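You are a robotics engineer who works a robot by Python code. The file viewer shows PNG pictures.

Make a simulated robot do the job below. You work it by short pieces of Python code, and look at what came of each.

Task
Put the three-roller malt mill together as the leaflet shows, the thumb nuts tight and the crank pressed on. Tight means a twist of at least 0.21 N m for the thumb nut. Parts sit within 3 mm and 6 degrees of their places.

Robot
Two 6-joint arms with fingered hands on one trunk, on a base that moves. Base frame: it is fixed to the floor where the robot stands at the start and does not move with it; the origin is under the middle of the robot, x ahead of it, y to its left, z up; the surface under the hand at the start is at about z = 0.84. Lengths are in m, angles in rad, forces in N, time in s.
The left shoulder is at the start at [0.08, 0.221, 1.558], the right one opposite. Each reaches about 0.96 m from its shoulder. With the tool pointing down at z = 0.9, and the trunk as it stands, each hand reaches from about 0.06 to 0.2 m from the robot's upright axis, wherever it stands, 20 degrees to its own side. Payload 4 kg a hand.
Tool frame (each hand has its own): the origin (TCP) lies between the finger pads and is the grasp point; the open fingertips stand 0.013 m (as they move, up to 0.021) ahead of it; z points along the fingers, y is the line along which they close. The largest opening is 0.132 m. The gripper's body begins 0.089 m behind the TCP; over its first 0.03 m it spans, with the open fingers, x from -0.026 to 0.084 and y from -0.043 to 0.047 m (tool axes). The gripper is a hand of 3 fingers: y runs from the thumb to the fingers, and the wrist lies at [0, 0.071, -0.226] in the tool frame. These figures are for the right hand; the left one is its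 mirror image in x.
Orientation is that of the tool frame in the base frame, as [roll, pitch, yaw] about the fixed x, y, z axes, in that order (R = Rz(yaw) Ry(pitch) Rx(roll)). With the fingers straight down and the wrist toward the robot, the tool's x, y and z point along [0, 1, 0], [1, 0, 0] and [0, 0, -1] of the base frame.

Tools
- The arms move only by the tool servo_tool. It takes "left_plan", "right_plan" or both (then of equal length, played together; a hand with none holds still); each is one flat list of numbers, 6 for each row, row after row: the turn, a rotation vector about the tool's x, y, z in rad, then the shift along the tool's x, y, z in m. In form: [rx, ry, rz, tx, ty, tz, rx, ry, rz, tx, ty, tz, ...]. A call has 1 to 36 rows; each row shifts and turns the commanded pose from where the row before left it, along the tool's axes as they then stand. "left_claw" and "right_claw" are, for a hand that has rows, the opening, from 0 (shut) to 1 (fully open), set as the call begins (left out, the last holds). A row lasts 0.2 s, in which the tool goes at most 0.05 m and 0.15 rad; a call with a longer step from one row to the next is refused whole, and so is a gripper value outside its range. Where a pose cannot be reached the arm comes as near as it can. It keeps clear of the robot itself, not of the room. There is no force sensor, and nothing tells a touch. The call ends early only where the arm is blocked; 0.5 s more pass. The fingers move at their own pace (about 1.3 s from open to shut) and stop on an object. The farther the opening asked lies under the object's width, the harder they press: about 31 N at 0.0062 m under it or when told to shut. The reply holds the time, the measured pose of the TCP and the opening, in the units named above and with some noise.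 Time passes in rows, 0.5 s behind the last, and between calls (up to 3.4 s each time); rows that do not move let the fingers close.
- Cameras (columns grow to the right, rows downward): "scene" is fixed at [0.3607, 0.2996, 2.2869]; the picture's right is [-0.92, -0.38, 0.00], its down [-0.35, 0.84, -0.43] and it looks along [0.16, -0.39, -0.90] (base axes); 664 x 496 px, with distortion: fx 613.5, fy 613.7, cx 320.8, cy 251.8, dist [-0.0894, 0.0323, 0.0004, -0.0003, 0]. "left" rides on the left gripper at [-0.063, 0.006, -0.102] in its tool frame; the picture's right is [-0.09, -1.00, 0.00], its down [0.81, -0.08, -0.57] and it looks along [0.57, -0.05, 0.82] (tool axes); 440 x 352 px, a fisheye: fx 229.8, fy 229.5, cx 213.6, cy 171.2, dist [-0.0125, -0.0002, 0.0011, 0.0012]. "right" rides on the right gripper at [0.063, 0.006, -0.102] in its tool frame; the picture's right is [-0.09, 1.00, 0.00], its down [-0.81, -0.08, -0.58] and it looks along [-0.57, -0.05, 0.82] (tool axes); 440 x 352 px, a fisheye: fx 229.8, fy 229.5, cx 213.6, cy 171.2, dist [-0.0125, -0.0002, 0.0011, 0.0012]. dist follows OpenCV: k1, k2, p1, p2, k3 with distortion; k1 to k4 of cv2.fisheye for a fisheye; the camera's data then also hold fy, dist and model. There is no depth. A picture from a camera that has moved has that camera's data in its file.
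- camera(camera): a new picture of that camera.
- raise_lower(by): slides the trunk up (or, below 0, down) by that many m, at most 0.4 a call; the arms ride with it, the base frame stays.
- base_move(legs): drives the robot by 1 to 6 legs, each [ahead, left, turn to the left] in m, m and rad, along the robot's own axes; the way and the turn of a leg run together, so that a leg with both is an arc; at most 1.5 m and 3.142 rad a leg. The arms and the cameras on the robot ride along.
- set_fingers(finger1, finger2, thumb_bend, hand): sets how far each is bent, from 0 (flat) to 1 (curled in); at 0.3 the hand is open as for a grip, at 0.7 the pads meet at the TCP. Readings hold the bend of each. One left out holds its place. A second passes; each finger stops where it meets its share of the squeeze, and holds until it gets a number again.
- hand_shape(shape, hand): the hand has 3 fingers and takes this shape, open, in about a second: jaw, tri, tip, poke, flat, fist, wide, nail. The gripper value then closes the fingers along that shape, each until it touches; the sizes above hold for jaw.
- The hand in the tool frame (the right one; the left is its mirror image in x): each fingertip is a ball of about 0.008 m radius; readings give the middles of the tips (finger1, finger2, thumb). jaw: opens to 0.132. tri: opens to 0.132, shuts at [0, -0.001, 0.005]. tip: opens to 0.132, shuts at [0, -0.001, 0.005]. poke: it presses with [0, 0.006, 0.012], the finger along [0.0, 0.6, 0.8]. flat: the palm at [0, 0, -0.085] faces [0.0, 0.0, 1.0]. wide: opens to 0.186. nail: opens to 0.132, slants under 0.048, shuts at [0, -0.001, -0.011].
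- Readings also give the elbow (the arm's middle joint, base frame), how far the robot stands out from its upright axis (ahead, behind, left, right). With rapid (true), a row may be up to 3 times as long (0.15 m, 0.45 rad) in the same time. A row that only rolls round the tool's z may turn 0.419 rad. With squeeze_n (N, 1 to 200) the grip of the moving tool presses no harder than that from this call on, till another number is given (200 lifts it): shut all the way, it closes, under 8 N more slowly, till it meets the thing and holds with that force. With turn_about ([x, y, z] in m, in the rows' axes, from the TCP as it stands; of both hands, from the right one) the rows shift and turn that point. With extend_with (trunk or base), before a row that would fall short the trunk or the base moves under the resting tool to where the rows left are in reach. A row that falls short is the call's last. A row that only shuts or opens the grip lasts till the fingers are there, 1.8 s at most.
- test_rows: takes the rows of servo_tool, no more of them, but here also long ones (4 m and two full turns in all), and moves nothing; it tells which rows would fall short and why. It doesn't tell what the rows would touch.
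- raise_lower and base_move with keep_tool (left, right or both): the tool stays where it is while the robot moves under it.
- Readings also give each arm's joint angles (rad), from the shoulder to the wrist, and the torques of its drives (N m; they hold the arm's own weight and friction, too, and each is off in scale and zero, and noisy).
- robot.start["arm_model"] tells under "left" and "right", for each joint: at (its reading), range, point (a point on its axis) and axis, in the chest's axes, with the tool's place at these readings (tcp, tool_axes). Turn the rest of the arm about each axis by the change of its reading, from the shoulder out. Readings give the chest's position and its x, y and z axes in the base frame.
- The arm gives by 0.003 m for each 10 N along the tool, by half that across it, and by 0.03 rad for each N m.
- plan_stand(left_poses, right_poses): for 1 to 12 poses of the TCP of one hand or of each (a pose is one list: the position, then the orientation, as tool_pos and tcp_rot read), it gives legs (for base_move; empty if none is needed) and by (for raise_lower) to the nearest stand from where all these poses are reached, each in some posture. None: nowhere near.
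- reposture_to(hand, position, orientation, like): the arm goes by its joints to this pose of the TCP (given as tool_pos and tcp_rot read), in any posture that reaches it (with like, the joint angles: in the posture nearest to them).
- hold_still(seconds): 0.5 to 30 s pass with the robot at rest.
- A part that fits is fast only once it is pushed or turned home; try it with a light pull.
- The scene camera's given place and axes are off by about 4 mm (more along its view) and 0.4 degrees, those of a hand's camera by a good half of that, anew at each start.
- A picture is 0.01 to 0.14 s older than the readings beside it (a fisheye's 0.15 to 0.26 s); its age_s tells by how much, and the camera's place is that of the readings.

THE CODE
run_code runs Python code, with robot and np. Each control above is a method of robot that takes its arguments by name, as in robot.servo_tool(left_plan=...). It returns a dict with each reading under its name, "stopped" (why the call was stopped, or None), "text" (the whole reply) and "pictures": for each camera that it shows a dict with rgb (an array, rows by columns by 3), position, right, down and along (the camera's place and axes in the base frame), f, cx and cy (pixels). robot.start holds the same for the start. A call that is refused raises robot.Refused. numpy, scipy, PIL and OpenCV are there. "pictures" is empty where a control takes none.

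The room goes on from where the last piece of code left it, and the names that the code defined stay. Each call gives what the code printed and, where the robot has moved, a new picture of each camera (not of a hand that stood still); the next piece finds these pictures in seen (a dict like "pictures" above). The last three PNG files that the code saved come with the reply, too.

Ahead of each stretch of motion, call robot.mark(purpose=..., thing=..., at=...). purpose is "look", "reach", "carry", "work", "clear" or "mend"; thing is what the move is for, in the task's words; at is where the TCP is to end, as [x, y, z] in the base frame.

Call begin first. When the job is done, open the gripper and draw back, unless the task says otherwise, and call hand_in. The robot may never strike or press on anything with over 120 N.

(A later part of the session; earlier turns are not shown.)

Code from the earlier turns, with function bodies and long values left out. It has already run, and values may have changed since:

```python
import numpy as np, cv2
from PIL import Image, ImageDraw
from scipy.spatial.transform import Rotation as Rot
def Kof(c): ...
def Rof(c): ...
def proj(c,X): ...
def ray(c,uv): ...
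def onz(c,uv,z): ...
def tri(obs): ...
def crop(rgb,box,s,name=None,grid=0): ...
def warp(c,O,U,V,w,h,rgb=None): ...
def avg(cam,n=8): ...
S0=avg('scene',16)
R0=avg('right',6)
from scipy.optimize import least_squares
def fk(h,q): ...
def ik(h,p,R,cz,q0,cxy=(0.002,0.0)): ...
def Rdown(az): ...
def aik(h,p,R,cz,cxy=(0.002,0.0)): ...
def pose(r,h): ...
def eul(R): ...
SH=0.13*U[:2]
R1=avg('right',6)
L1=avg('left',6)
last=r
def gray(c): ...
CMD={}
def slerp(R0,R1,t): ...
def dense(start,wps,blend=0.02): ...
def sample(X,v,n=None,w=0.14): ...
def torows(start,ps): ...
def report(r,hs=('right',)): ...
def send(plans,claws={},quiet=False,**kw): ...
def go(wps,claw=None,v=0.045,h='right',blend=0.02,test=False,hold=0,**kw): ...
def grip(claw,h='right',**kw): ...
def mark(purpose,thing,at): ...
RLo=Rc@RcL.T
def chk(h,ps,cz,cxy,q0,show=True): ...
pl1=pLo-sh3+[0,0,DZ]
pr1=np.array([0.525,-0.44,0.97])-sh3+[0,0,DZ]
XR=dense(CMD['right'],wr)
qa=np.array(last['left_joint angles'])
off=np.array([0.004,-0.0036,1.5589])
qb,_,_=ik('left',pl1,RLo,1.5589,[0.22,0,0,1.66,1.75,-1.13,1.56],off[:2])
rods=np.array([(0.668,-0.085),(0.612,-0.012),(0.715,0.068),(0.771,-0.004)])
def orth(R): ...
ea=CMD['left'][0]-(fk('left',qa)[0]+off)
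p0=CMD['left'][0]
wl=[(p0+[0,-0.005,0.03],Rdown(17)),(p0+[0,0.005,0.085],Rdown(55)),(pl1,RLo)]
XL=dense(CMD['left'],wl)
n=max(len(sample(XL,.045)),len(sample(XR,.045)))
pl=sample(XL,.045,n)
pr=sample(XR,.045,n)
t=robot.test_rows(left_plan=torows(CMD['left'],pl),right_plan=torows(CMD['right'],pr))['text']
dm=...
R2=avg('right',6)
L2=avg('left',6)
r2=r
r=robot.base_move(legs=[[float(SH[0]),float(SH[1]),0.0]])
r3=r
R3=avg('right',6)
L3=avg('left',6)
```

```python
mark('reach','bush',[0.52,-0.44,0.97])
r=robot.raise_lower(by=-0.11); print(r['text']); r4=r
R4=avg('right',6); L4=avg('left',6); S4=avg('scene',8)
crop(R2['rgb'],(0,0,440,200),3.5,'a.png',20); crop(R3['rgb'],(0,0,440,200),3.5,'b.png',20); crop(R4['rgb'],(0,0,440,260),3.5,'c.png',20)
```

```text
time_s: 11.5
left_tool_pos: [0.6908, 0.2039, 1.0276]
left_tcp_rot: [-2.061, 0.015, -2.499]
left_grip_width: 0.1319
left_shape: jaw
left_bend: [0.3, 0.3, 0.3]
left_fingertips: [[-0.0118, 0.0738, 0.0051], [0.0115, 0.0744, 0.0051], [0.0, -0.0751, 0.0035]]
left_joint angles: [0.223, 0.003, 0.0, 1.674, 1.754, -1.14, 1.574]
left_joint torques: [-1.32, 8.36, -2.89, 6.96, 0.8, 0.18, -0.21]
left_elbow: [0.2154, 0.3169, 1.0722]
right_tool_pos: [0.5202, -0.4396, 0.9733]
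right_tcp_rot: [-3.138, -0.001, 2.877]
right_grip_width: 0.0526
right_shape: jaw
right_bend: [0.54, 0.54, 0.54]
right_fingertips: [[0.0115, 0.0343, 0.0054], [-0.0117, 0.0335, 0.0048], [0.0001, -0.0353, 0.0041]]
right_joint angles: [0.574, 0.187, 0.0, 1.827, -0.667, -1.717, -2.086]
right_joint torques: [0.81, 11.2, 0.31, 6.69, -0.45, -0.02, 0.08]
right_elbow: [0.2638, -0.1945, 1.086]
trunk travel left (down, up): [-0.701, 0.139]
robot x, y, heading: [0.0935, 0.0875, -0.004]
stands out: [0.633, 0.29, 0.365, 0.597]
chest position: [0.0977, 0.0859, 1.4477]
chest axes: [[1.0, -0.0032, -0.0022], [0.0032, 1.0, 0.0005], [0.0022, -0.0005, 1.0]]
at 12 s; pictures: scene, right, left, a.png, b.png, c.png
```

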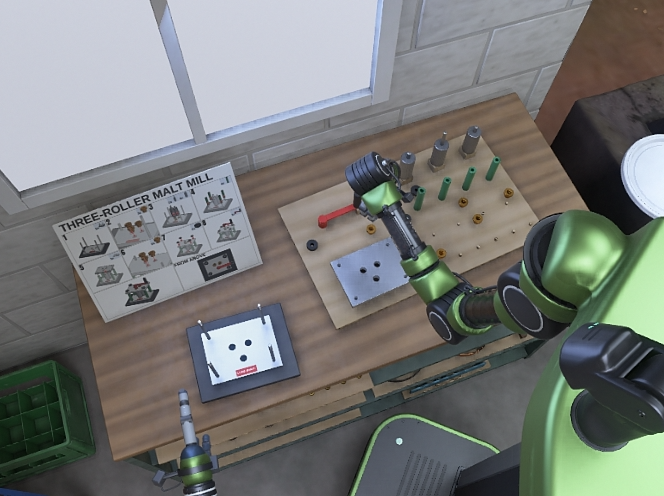

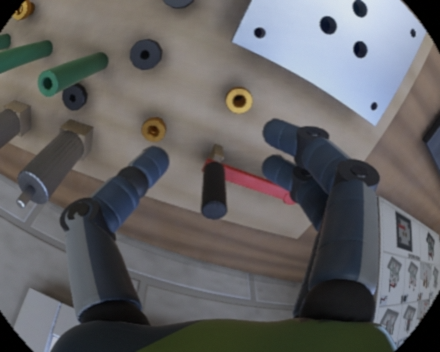

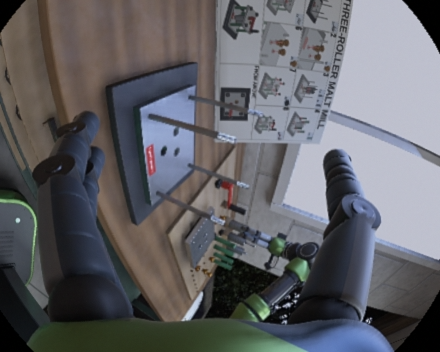

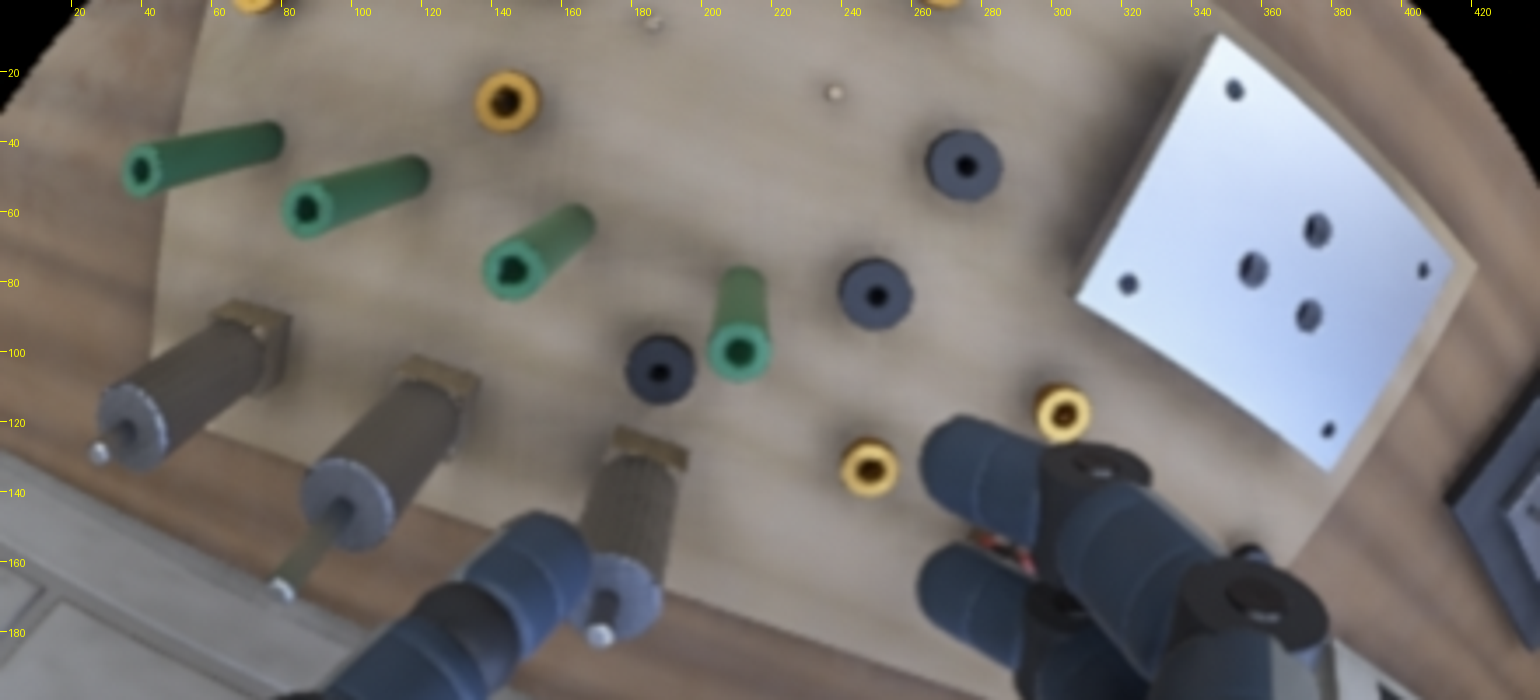

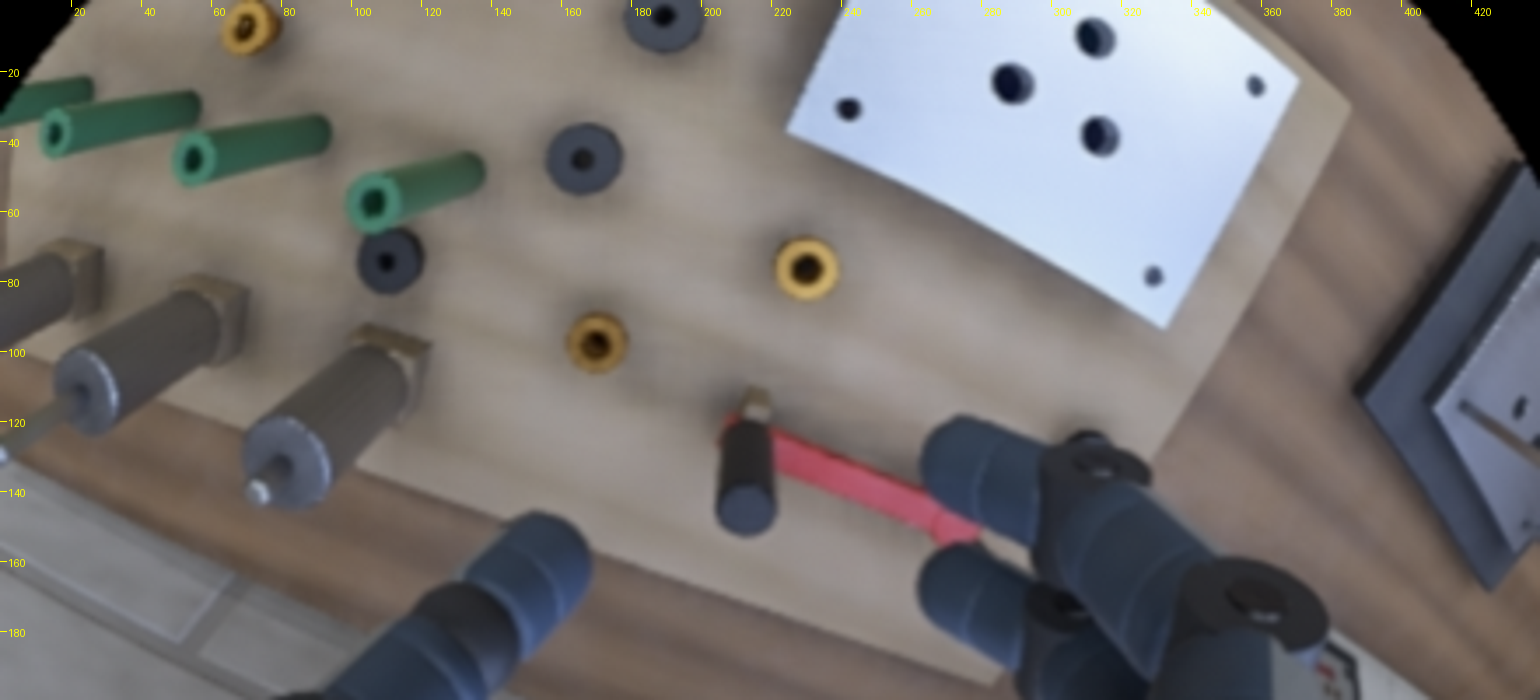

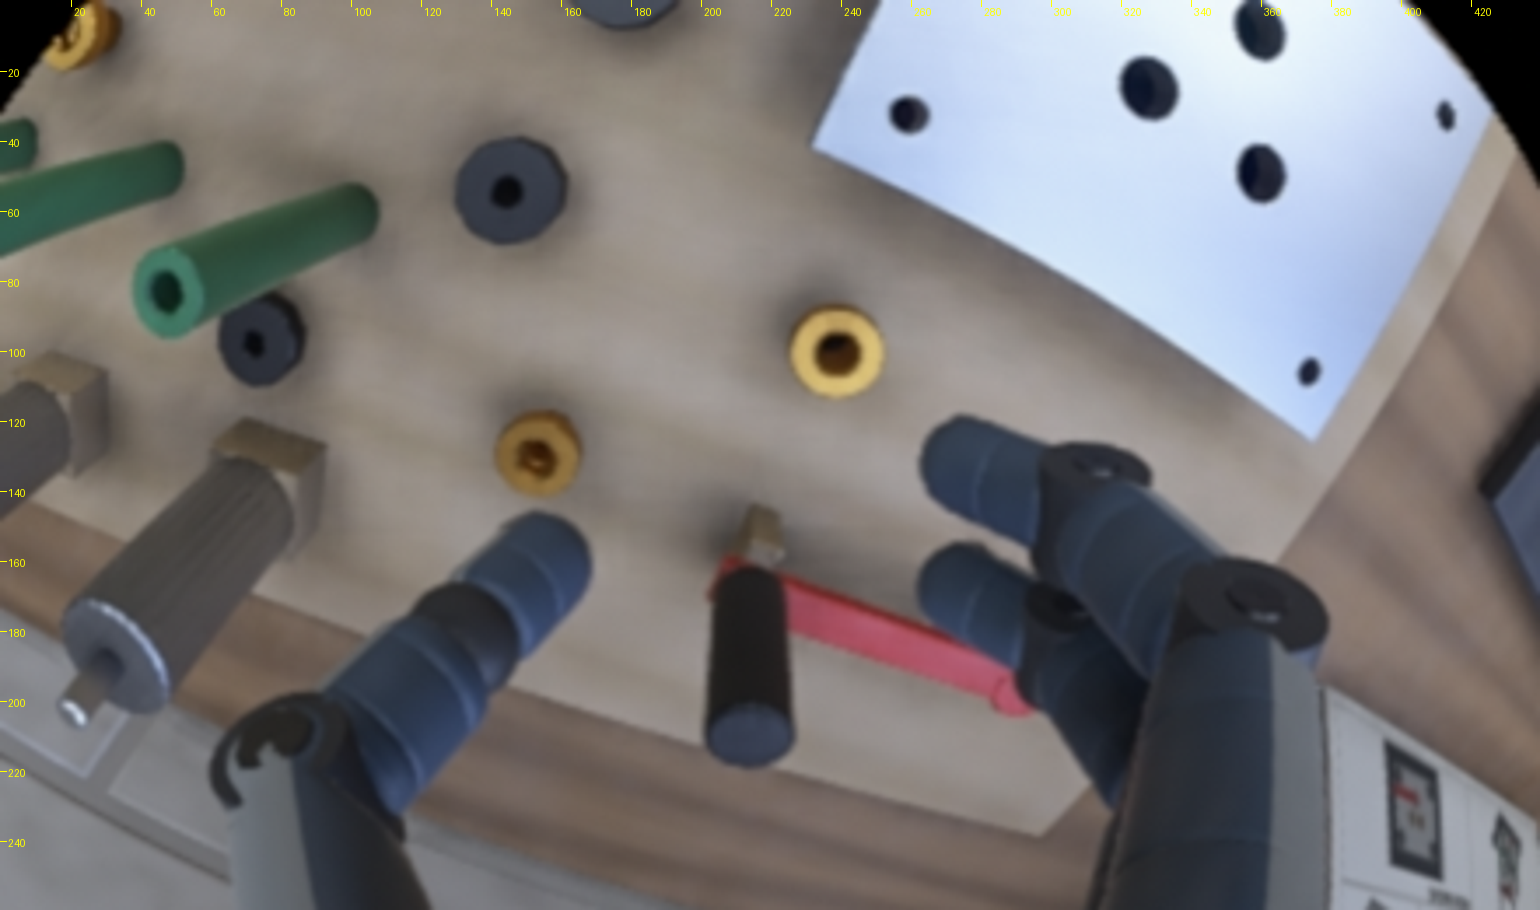

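```python
lib5=r'''
from scipy.ndimage import map_coordinates, gaussian_filter1d
def samp(c,X):
    uv=proj(c,X); im=c['rgb'].astype(float)
    return np.stack([map_coordinates(im[...,k],[uv[...,1],uv[...,0]],order=3,mode='nearest') for k in range(3)],-1),uv
def circ(c,X0,r,band=0.002,arc=(0,360),sign=0,it=2,fixr=False,ch=None,n=48):
    X0=np.array(X0,float)
    for _ in range(it):
        a=np.radians(np.linspace(arc[0],arc[1],n,endpoint=False)); d=np.c_[np.cos(a),np.sin(a),0*a]
        t=np.linspace(-band,band,41); X=X0+d[:,None,:]*(r+t)[None,:,None]
        v,uv=samp(c,X); g=np.gradient(gaussian_filter1d(v,1.5,axis=1),axis=1)
        if ch is not None: g=g@np.array(ch,float)
        elif sign: g=sign*g.sum(-1)
        else: g=np.linalg.norm(g,axis=-1)
        k=np.argmax(g[:,2:-2],1)+2; i=np.arange(n); den=g[i,k-1]-2*g[i,k]+g[i,k+1]
        dk=np.clip(0.5*(g[i,k-1]-g[i,k+1])/np.where(abs(den)<1e-9,-1e-9,den),-1,1)
        E=X0+d*(r+t[k]+dk*(t[1]-t[0]))[:,None]; w=np.sqrt(np.clip(g[i,k]/np.percentile(g[i,k],80),0,1))*((k>2)&(k<38))
        f=lambda x:w*(np.linalg.norm(E[:,:2]-x[:2],axis=1)-(r if fixr else x[2]))*1000
        s=least_squares(f,[X0[0],X0[1],r],loss='cauchy',f_scale=0.2,x_scale=1e-3); X0[:2]=s.x[:2]
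        if not fixr: r=s.x[2]
    return X0,r,np.median(abs(s.fun))
def ring(X,r,n=60):
    a=np.linspace(0,2*np.pi,n); return np.array(X)+r*np.c_[np.cos(a),np.sin(a),0*a]
def overlay(c,curves,box,s,name,grid=10,gain=1):
    im=crop(c['rgb']*gain,box,s,None,grid); d=ImageDraw.Draw(im)
    for cv_ in curves:
        uv=(proj(c,np.atleast_2d(cv_))+.5-np.array(box[:2]))*s
        if len(uv)==1: x,y=uv[0]; d.line([x-4,y,x+4,y],fill=(255,0,255)); d.line([x,y-4,x,y+4],fill=(255,0,255))
        else:
            for x,y in uv: d.point((x,y),fill=(0,255,255)); d.point((x+1,y),fill=(0,255,255))
    if name: im.save(name)
    return im
def seg(a,b,n=40): return np.linspace(a,b,n)
def topview(c,X,half,res=0.0001,name=None,gain=1):
    n=int(2*half/res); im=warp(c,np.array(X)+[-half,half,0],[res,0,0],[0,-res,0],n,n,c['rgb']*gain)
    if name: Image.fromarray(im).save(name)
    return im
def withpose(c,p,R):
    d=dict(c); d['position']=np.array(p); d['right'],d['down'],d['along']=R.T; return d
'''
open('lib5.py','w').write(lib5); exec(lib5)
k=lambda x,y:(x/3.5-.5,y/3.5-.5)
OB={
'bush1':{'S':(370.5,228.3),'R2':k(1063,414),'R3':k(806,269),'R4':k(837,353)},
'bush2':{'S':(382.4,200.7),'R2':k(870,470),'R3':k(597,344),'R4':k(537,457)},
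'bushB':{'S':(462.6,201.2),'R2':k(506,102),'R3':k(246,28),'R0':(349,69)},
'bushA':{'S':(477,217.8),'R0':(294,23)},
'bushC':{'S':(507.6,191.8),'R0':(226.7,154)},
'nut2':{'S':(404.8,218.4),'R2':k(876,295),'R3':k(583,159),'R4':k(507,191)},
'nut3':{'S':(413.8,239.3),'R2':k(965,166),'R3':k(664,15)},
'nut4':{'R2':k(660,371),'R3':k(387,262),'R4':k(255,343)},
's1':{'S':(421,190),'R2':k(740,352),'R3':k(373,203),'R4':k(167,292)},
's2':{'S':(446.7,179.5),'R2':k(512,270),'R3':k(193,159)},
's3':{'S':(471.6,169),'R2':k(306,209),'R3':k(55,134),'R0':(393,172)},
's4':{'S':(496,159),'R2':k(141,171),'R0':(313,237.5)},
'r1':{'S':(408.2,153.4),'R2':k(600,634),'R3':k(259,492),'R4':k(73,712)},
'r2':{'S':(444.3,132.3),'R2':k(281,591)},
'r3':{'S':(475.3,127),'R2':k(99,453)},
'pBR':{'S':(387,243.8),'R2':k(1128,284),'R3':k(848,109),'R4':k(909,114)},
'pFR':{'S':(404.8,275.7),'R2':k(1234,90)},
'pBL':{'S':(338.5,264.7),'R2':k(1328,430),'R3':k(1153,276),'R4':k(1309,371)},
'pFL':{'S':(355.4,297.6),'R2':k(1423,270),'R3':k(1256,86),'R4':k(1446,115)},
'hR':{'S':(376.4,263.3),'R2':k(1253,269),'R3':k(1012,84),'R4':k(1149,88)},
'hF':{'S':(375.7,277.6),'R2':k(1317,230),'R3':k(1095,37),'R4':k(1260,28)},
'hL':{'S':(362.6,269.4),'R2':k(1309,315),'R3':k(1100,136),'R4':k(1261,173)},
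'cBR':{'S':(389.7,236),'R2':k(1074,299),'R3':k(786,132),'R4':k(811,147)},
'cBL':{'S':(329.2,262),'R2':k(1329,473),'R3':k(1165,330),'R4':k(1312,442)},
'cFL':{'S':(352.2,306.6),'R2':k(1456,263),'R3':k(1300,79)},
'cFR':{'S':(414.3,278.8),'R2':k(1220,32)},
'knob':{'S':(357.5,192.7),'R3':k(745,508),'R4':k(750,735)},
'trayFL':{'S':(339,327),'R2':k(1479,266),'R3':k(1353,106)},
'trayBL':{'S':(278,208.5),'R4':k(1040,836),'R3':k(990,686)},
}
V={'S':S0,'R0':R1,'R2':R2,'R3':R3,'R4':R4,'L0':L1,'L2':L2,'L3':L3,'L4':L4}; V['R0']=withpose(R0,(R0['position']+R1['position'])/2,Rof(R0))
for n,o in OB.items():
    X,e=tri([(V[v],uv) for v,uv in o.items()]); print(n,X,[tuple(x) for x in np.array(e).tolist()])
crop(L2['rgb'],(40,0,240,160),6,'a.png',10); crop(L3['rgb'],(50,45,250,215),6,'b.png',10); crop(L4['rgb'],(95,50,265,235),6,'c.png',10)
```

```text
bush1 [ 0.5226 -0.4195  0.8858] [(-0.6, 0.4), (1.6, 1.1), (-1.1, -0.1), (-2.8, -2.0)]
bush2 [ 0.5225 -0.5051  0.8843] [(-1.0, 1.6), (1.6, 0.7), (-1.3, 0.4), (-5.3, -0.1)]
bushB [ 0.3272 -0.5878  0.8771] [(-1.8, 2.2), (-2.0, 0.0), (-3.5, 0.7), (0.4, -0.6)]
bushA [ 0.2754 -0.5559  0.8878] [(0.0, 0.0), (0.2, 0.1)]
bushC [ 0.2246 -0.6267  0.9379] [(0.3, 1.1), (3.5, 4.2)]
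nut2 [ 0.4533 -0.4819  0.8775] [(-1.8, 1.2), (1.2, 1.0), (-1.6, 0.3), (-5.8, -2.8)]
nut3 [ 0.4113 -0.4346  0.8806] [(-1.3, 0.3), (0.9, -0.2), (-3.1, -1.1)]
nut4 [ 0.457  -0.5769  0.8629] [(-0.1, 0.2), (0.7, 1.1), (-0.9, -1.8)]
s1 [ 0.4371 -0.5344  0.9439] [(-2.1, 2.6), (-1.7, 0.5), (-1.7, 1.5), (-6.7, -0.6)]
s2 [ 0.3849 -0.5877  0.9493] [(-1.7, 2.3), (-1.9, 0.4), (-4.2, 1.2)]
s3 [ 0.3343 -0.6434  0.9459] [(-1.9, 3.1), (-1.8, 0.6), (-3.1, 1.6), (-1.2, 3.4)]
s4 [ 0.2832 -0.7028  0.9434] [(-1.6, 2.3), (-2.9, 2.1), (-2.5, 3.6)]
r1 [ 0.5005 -0.6084  0.9745] [(-1.9, 2.0), (-2.3, -0.3), (-1.0, 2.0), (-3.5, -0.8)]
r2 [ 0.4324 -0.6886  1.0032] [(-1.5, 1.3), (-4.1, 0.5)]
r3 [ 0.3619 -0.7886  0.9457] [(-0.4, -0.1), (-0.3, -0.6)]
pBR [ 0.4692 -0.3871  0.8997] [(-1.3, 0.1), (1.2, 1.4), (-1.5, -0.3), (-3.0, -4.8)]
pFR [ 0.3978 -0.3244  0.8982] [(-0.7, -0.3), (-0.2, -1.4)]
pBL [ 0.5595 -0.2902  0.896 ] [(-0.5, -0.3), (-0.0, 0.5), (-1.1, -0.3), (1.3, -1.8)]
pFL [ 0.4918 -0.2252  0.894 ] [(-1.5, -0.5), (-0.3, 0.5), (-1.4, -0.7), (1.4, -3.5)]
hR [ 0.4754 -0.3283  0.8972] [(-1.2, -0.1), (0.3, 1.3), (-1.5, -0.4), (-0.3, -4.7)]
hF [ 0.4641 -0.2918  0.8963] [(-1.5, -0.2), (0.1, 1.0), (-1.6, -0.4), (0.3, -4.7)]
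hL [ 0.5009 -0.3005  0.8967] [(-1.1, -0.3), (0.0, 1.0), (-1.4, -0.5), (0.9, -3.9)]
cBR [ 0.4702 -0.4098  0.8994] [(-1.4, 0.4), (1.7, 1.5), (-1.7, -0.3), (-4.1, -4.2)]
cBL [ 0.5834 -0.2884  0.8952] [(-0.4, -0.2), (-0.1, 0.3), (-1.1, -0.2), (1.6, -1.1)]
cFL [ 0.4896 -0.2008  0.8953] [(-1.1, -0.6), (0.0, -0.4), (-0.4, -1.6)]
cFR [ 0.374  -0.3251  0.8988] [(-0.9, -0.4), (-0.4, -1.7)]
knob [ 0.5774 -0.4627  0.9535] [(0.0, 2.1), (-0.3, 1.0), (-3.8, 3.9)]
trayFL [ 0.5054 -0.1502  0.8668] [(-2.1, -1.1), (0.3, -0.6), (-0.9, -2.8)]
trayBL [ 0.7714 -0.3926  0.8624] [(0.0, 0.6), (-0.4, 0.9), (-0.2, -0.1)]
at 12 s; pictures: a.png, b.png, c.png
```

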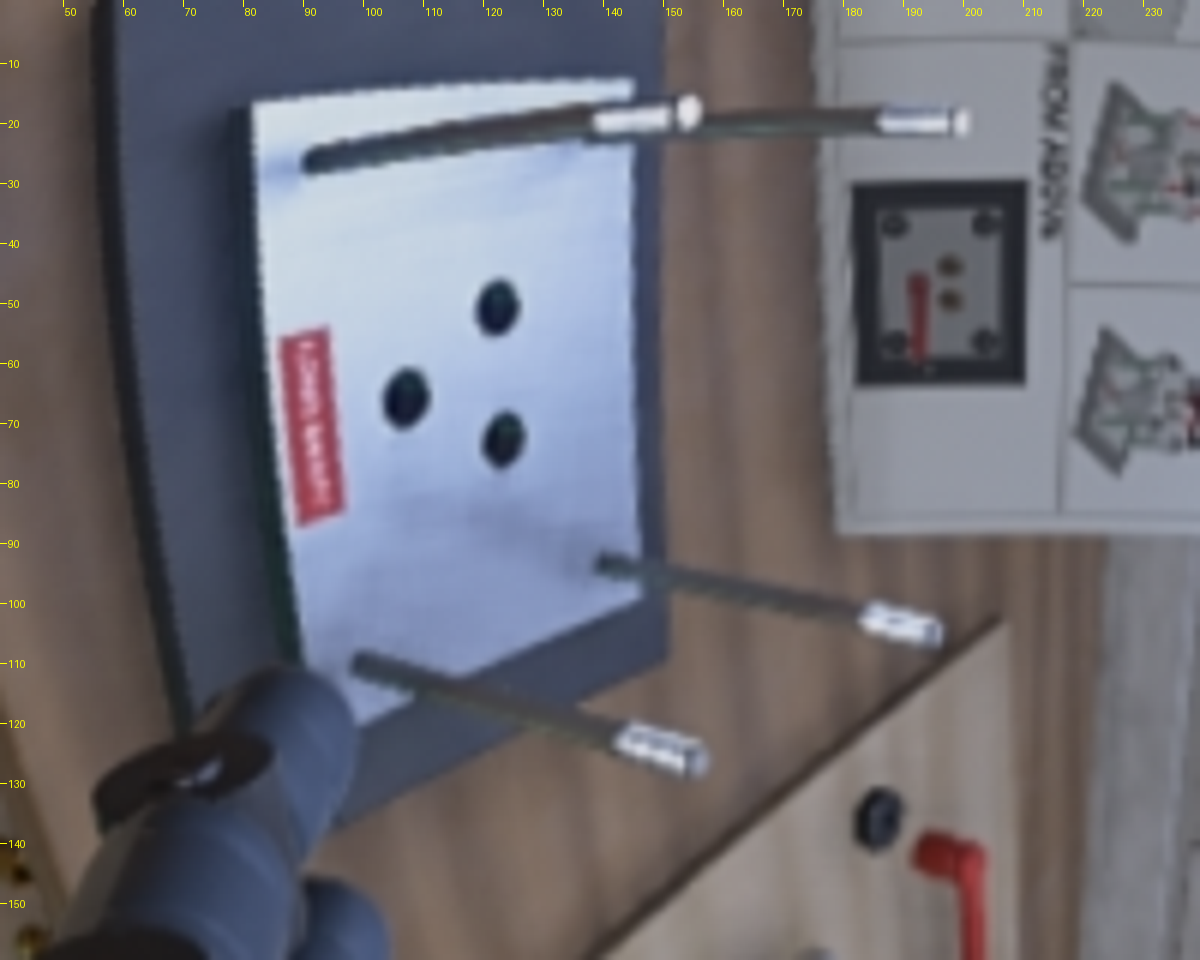

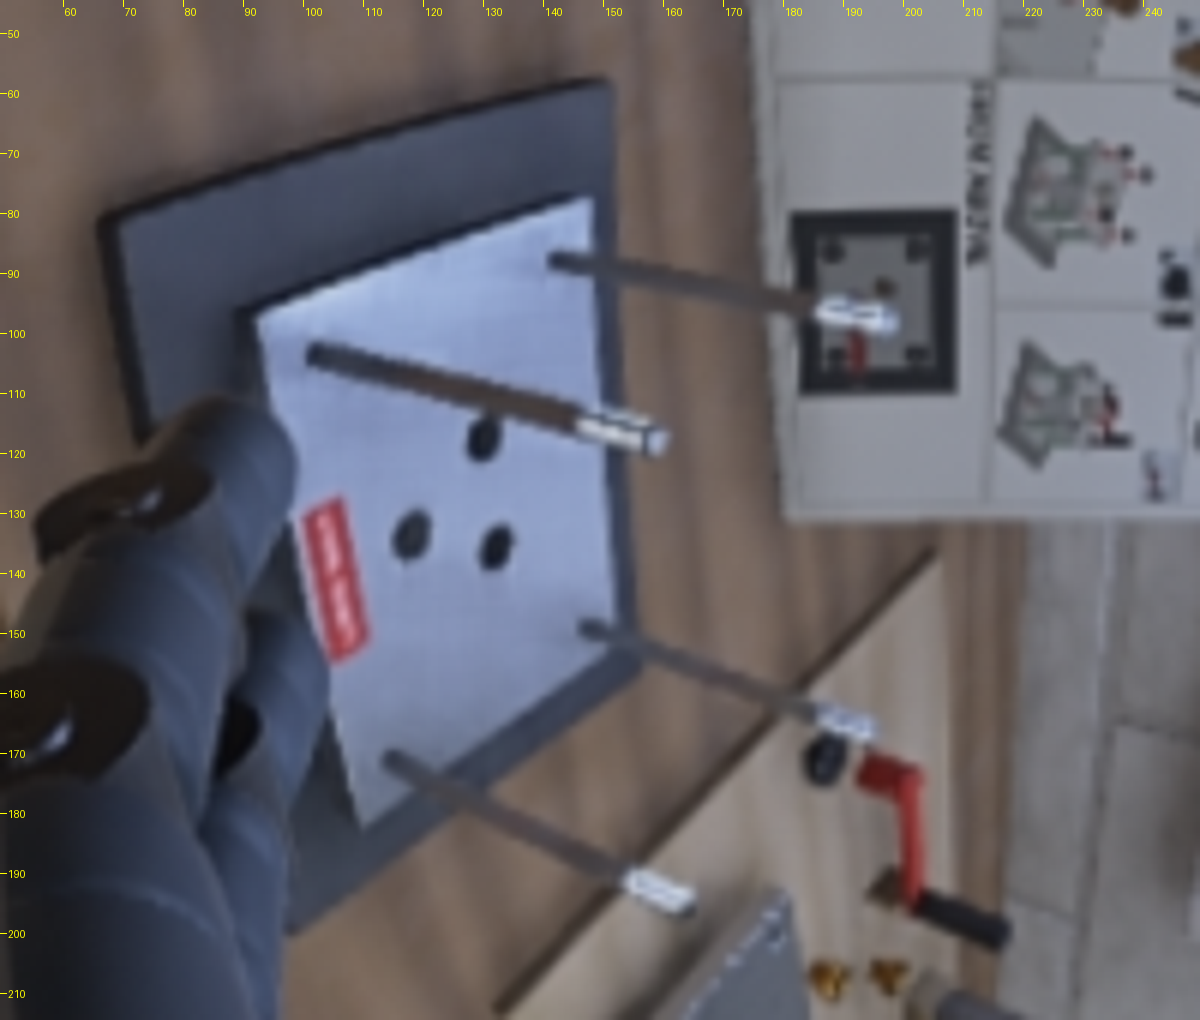

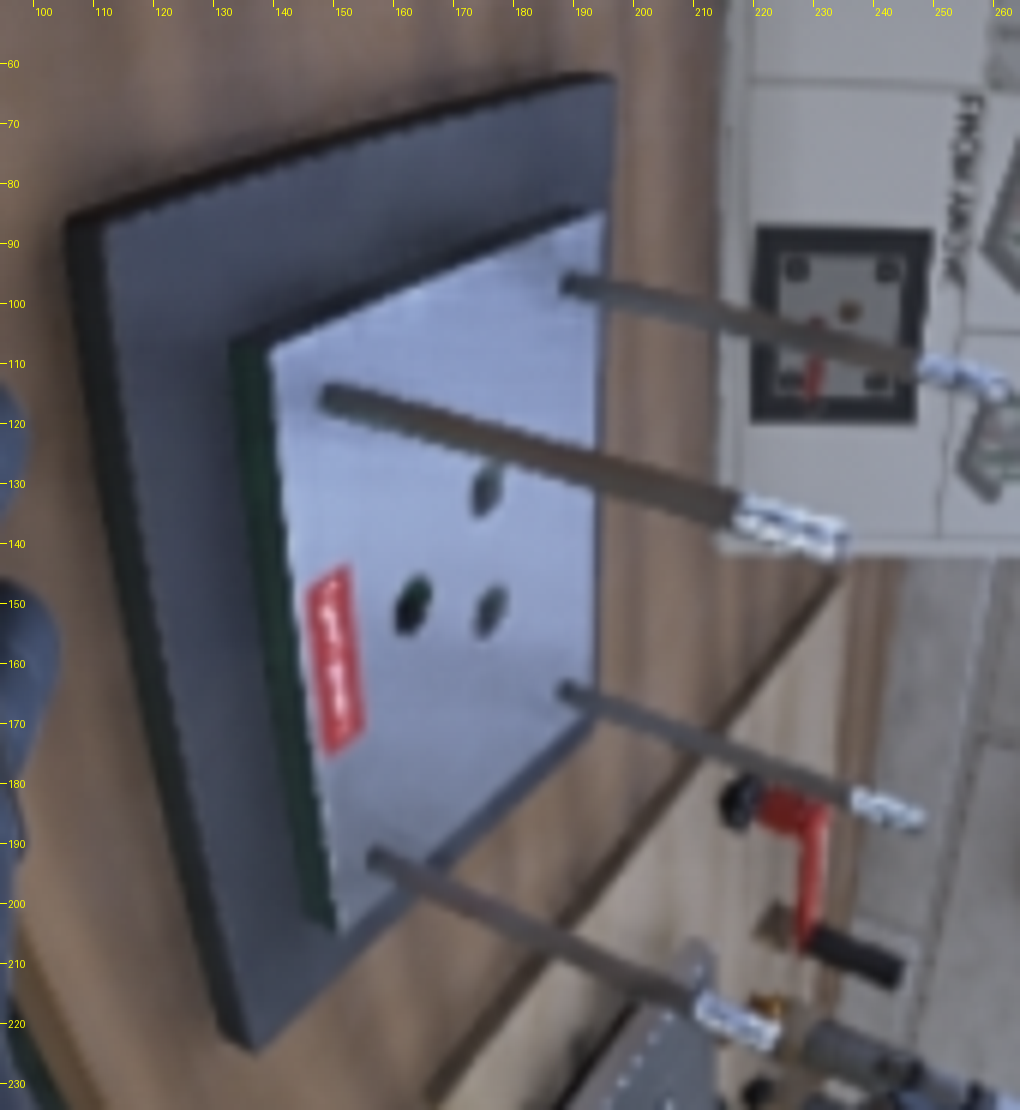

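```python
R5=avg('right',6); L5=avg('left',6)
pts=np.float32([o['R4'] for o in OB.values() if 'R4' in o])
p1,st,err=cv2.calcOpticalFlowPyrLK(gray(R4),gray(R5),pts.reshape(-1,1,2),None,winSize=(15,15),maxLevel=1)
print((p1.reshape(-1,2)-pts).round(2).tolist())
print(R4['position'],R5['position'],seen['right']['position'],R4['along'],R5['along'],R4['age_s'],R5['age_s'])
for nm,rr,c in (('2',r2,R2),('3',r3,R3),('4',r4,R4)):
    p,R=pose(rr,'right'); print(nm,R.T@(c['position']-p), Rot.from_matrix(R.T@Rof(c)).as_rotvec())
    pf,Rf,_=fk('right',rr['right_joint angles']); A=np.array(rr['chest axes']).T; print('  fk',A@pf+rr['chest position'],p)
```

```text
[[0.0, -0.0], [0.009999999776482582, -0.0], [0.009999999776482582, -0.0], [0.019999999552965164, -0.009999999776482582], [0.0, 0.0], [0.0, -0.0], [0.0, 0.0], [0.0, -0.0], [0.0, 0.009999999776482582], [0.0, 0.0], [0.0, 0.009999999776482582], [0.0, 0.0], [-0.029999999329447746, 0.009999999776482582], [0.009999999776482582, 0.07999999821186066], [-0.10000000149011612, -0.029999999329447746], [0.029999999329447746, 0.03999999910593033]]
[ 0.4621 -0.417   1.0739] [ 0.4621 -0.417   1.0739] [ 0.4621 -0.417   1.0739] [ 0.5415 -0.2015 -0.8163] [ 0.5415 -0.2015 -0.8163] 0.227 0.227
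2 [ 0.0643  0.0056 -0.1029] [-0.4624 -0.507   1.6048]
  fk [ 0.4247 -0.5226  1.0823] [ 0.4284 -0.5255  1.0809]
3 [ 0.0645  0.0064 -0.1021] [-0.4681 -0.5084  1.6061]
  fk [ 0.5171 -0.438   1.0835] [ 0.5196 -0.4403  1.081 ]
4 [ 0.0621  0.0063 -0.1006] [-0.4685 -0.5086  1.6036]
  fk [ 0.5179 -0.4378  0.9741] [ 0.5202 -0.4396  0.9733]
at 12 s; pictures: none, as the robot has not moved
```

```python
def kk(x0,y0): return lambda x,y:(x/6+x0-.5,y/6+y0-.5)
a2,a3,a4=kk(40,0),kk(50,45),kk(95,50)
MO={
'HF':{'S':(243,357.7),'L0':(107,168.5),'L2':a2(406,398),'L3':a3(411,535),'L4':a4(413,605)},
'HL':{'S':(231.7,346.5),'L2':a2(497,307),'L3':a3(484,438),'L4':a4(486,489)},
'HR':{'S':(247.7,342.2),'L2':a2(502,440),'L3':a3(495,547),'L4':a4(490,611)},
'CFL':{'S':(211.7,384.5),'L2':a2(252,102),'L3':a3(255,320),'L4':a4(270,356)},
'CBL':{'S':(200.4,333),'L2':a2(633,80),'L3':a3(591,197),'L4':a4(604,211)},
'CBR':{'S':(268.2,314.5),'L0':(103.5,69),'L2':a2(643,598)},
'CFR':{'S':(282.3,365),'L0':(179.5,159.7),'L3':a3(362,828),'L4':a4(338,930)},
'TFL':{'S':(208.2,361.8),'L2':a2(688,112),'L3':a3(656,440),'L4':a4(842,543)},
'TBL':{'S':(198.8,321),'L2':a2(961,122),'L3':a3(892,320),'L4':a4(1003,384)},
'TBR':{'S':(258.5,304.6),'L0':(24.8,154.5),'L2':a2(934,631),'L3':a3(870,729),'L4':a4(922,821)},
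'TFR':{'S':(269,344.6),'L0':(128.5,246.5),'L2':a2(699,761),'L3':a3(684,902),'L4':a4(775,1034)},
'FFL':{'S':(217,375.6),'L2':a2(313,161),'L3':a3(316,354),'L4':a4(328,398)},
'FBL':{'S':(208.5,337.8),'L3':a3(557,261),'L4':a4(567,284)},
'FBR':{'S':(263.4,322.6),'L0':(102.5,91),'L2':a2(606,564),'L3':a3(588,628),'L4':a4(564,691)},
'FFR':{'S':(273.3,359.8),'L0':(158.5,156),'L2':a2(361,664),'L3':a3(393,760),'L4':a4(375,858)},
'BFL':{'S':(201.5,402),'L0':(99,224),'L3':a3(118,222),'L4':a4(104,228)},
'BBL':{'S':(185.5,328.3),'L0':(19,146),'L3':a3(612,84),'L4':a4(615,80)},
'BFR':{'S':(300,373.3),'L0':(218,156),'L4':a4(256,1050)},
}
OB['trayBL'].update({'L2':a2(1006,622),'L3':a3(940,552)})
OB['trayFL'].update({'L0':(272,42)})
def ballfit(c,uv0,rpx,arc,band=4,n=30):
    "silhouette of a fingertip: returns centre pixel, angular radius"
    im=c['rgb'].astype(float); uv0=np.array(uv0,float)
    a=np.radians(np.linspace(arc[0],arc[1],n)); d=np.c_[np.cos(a),np.sin(a)]; t=np.linspace(-band,band,41)
    uv=uv0+d[:,None]*(rpx+t)[None,:,None]
    v=np.stack([map_coordinates(im[...,k],[uv[...,1],uv[...,0]],order=3) for k in range(3)],-1)
    g=np.linalg.norm(np.gradient(gaussian_filter1d(v,1.5,axis=1),axis=1),axis=-1); kx=np.argmax(g,1)
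    return uv[np.arange(n),kx]
E_R=[ballfit(R4,(276,132.4),13.5,(120,290)),ballfit(R4,(275,168),13,(120,280)),ballfit(R4,(154,160),14,(-120,30))]
for E,tp in zip(E_R,r4['right_fingertips']):
    v=ray(R4,E); p,R=pose(r4,'right'); X=p+R@tp
    f=lambda x:np.arccos(v@ray(R4,x[:2]))-x[2]
    s=least_squares(f,[*E.mean(0),0.06]); D=np.linalg.norm(X-R4['position'])
    print(s.x[:2],'r',np.sin(s.x[2])*D,'res px',np.std(s.fun)*230,'pred',proj(R4,X))
E_L=[ballfit(L4,(84,125),13.5,(-110,30)),ballfit(L4,(336,162),13.5,(-190,-20))]
im=crop(R4['rgb'],(120,100,330,210),6); d=ImageDraw.Draw(im)
for E in E_R:
    for x,y in (E+.5-[120,100])*6: d.ellipse([x-1,y-1,x+1,y+1],fill=(255,0,0))
im.save('a.png')
im=crop(L4['rgb'],(40,90,380,210),4); d=ImageDraw.Draw(im)
for E in E_L:
    for x,y in (E+.5-[40,90])*4: d.ellipse([x-1,y-1,x+1,y+1],fill=(255,0,0))
im.save('b.png')
```

```text
[276.0828 132.3978] r 0.00727110506034811 res px 0.20810289157796724 pred [275.9566 128.1162]
[276.6416 169.5041] r 0.00881122638941004 res px 0.5332299272930653 pred [272.7646 165.8581]
[153.2138 161.366 ] r 0.008655336330645169 res px 0.17615040928329453 pred [148.2593 158.4473]
at 12 s; pictures: a.png, b.png
```

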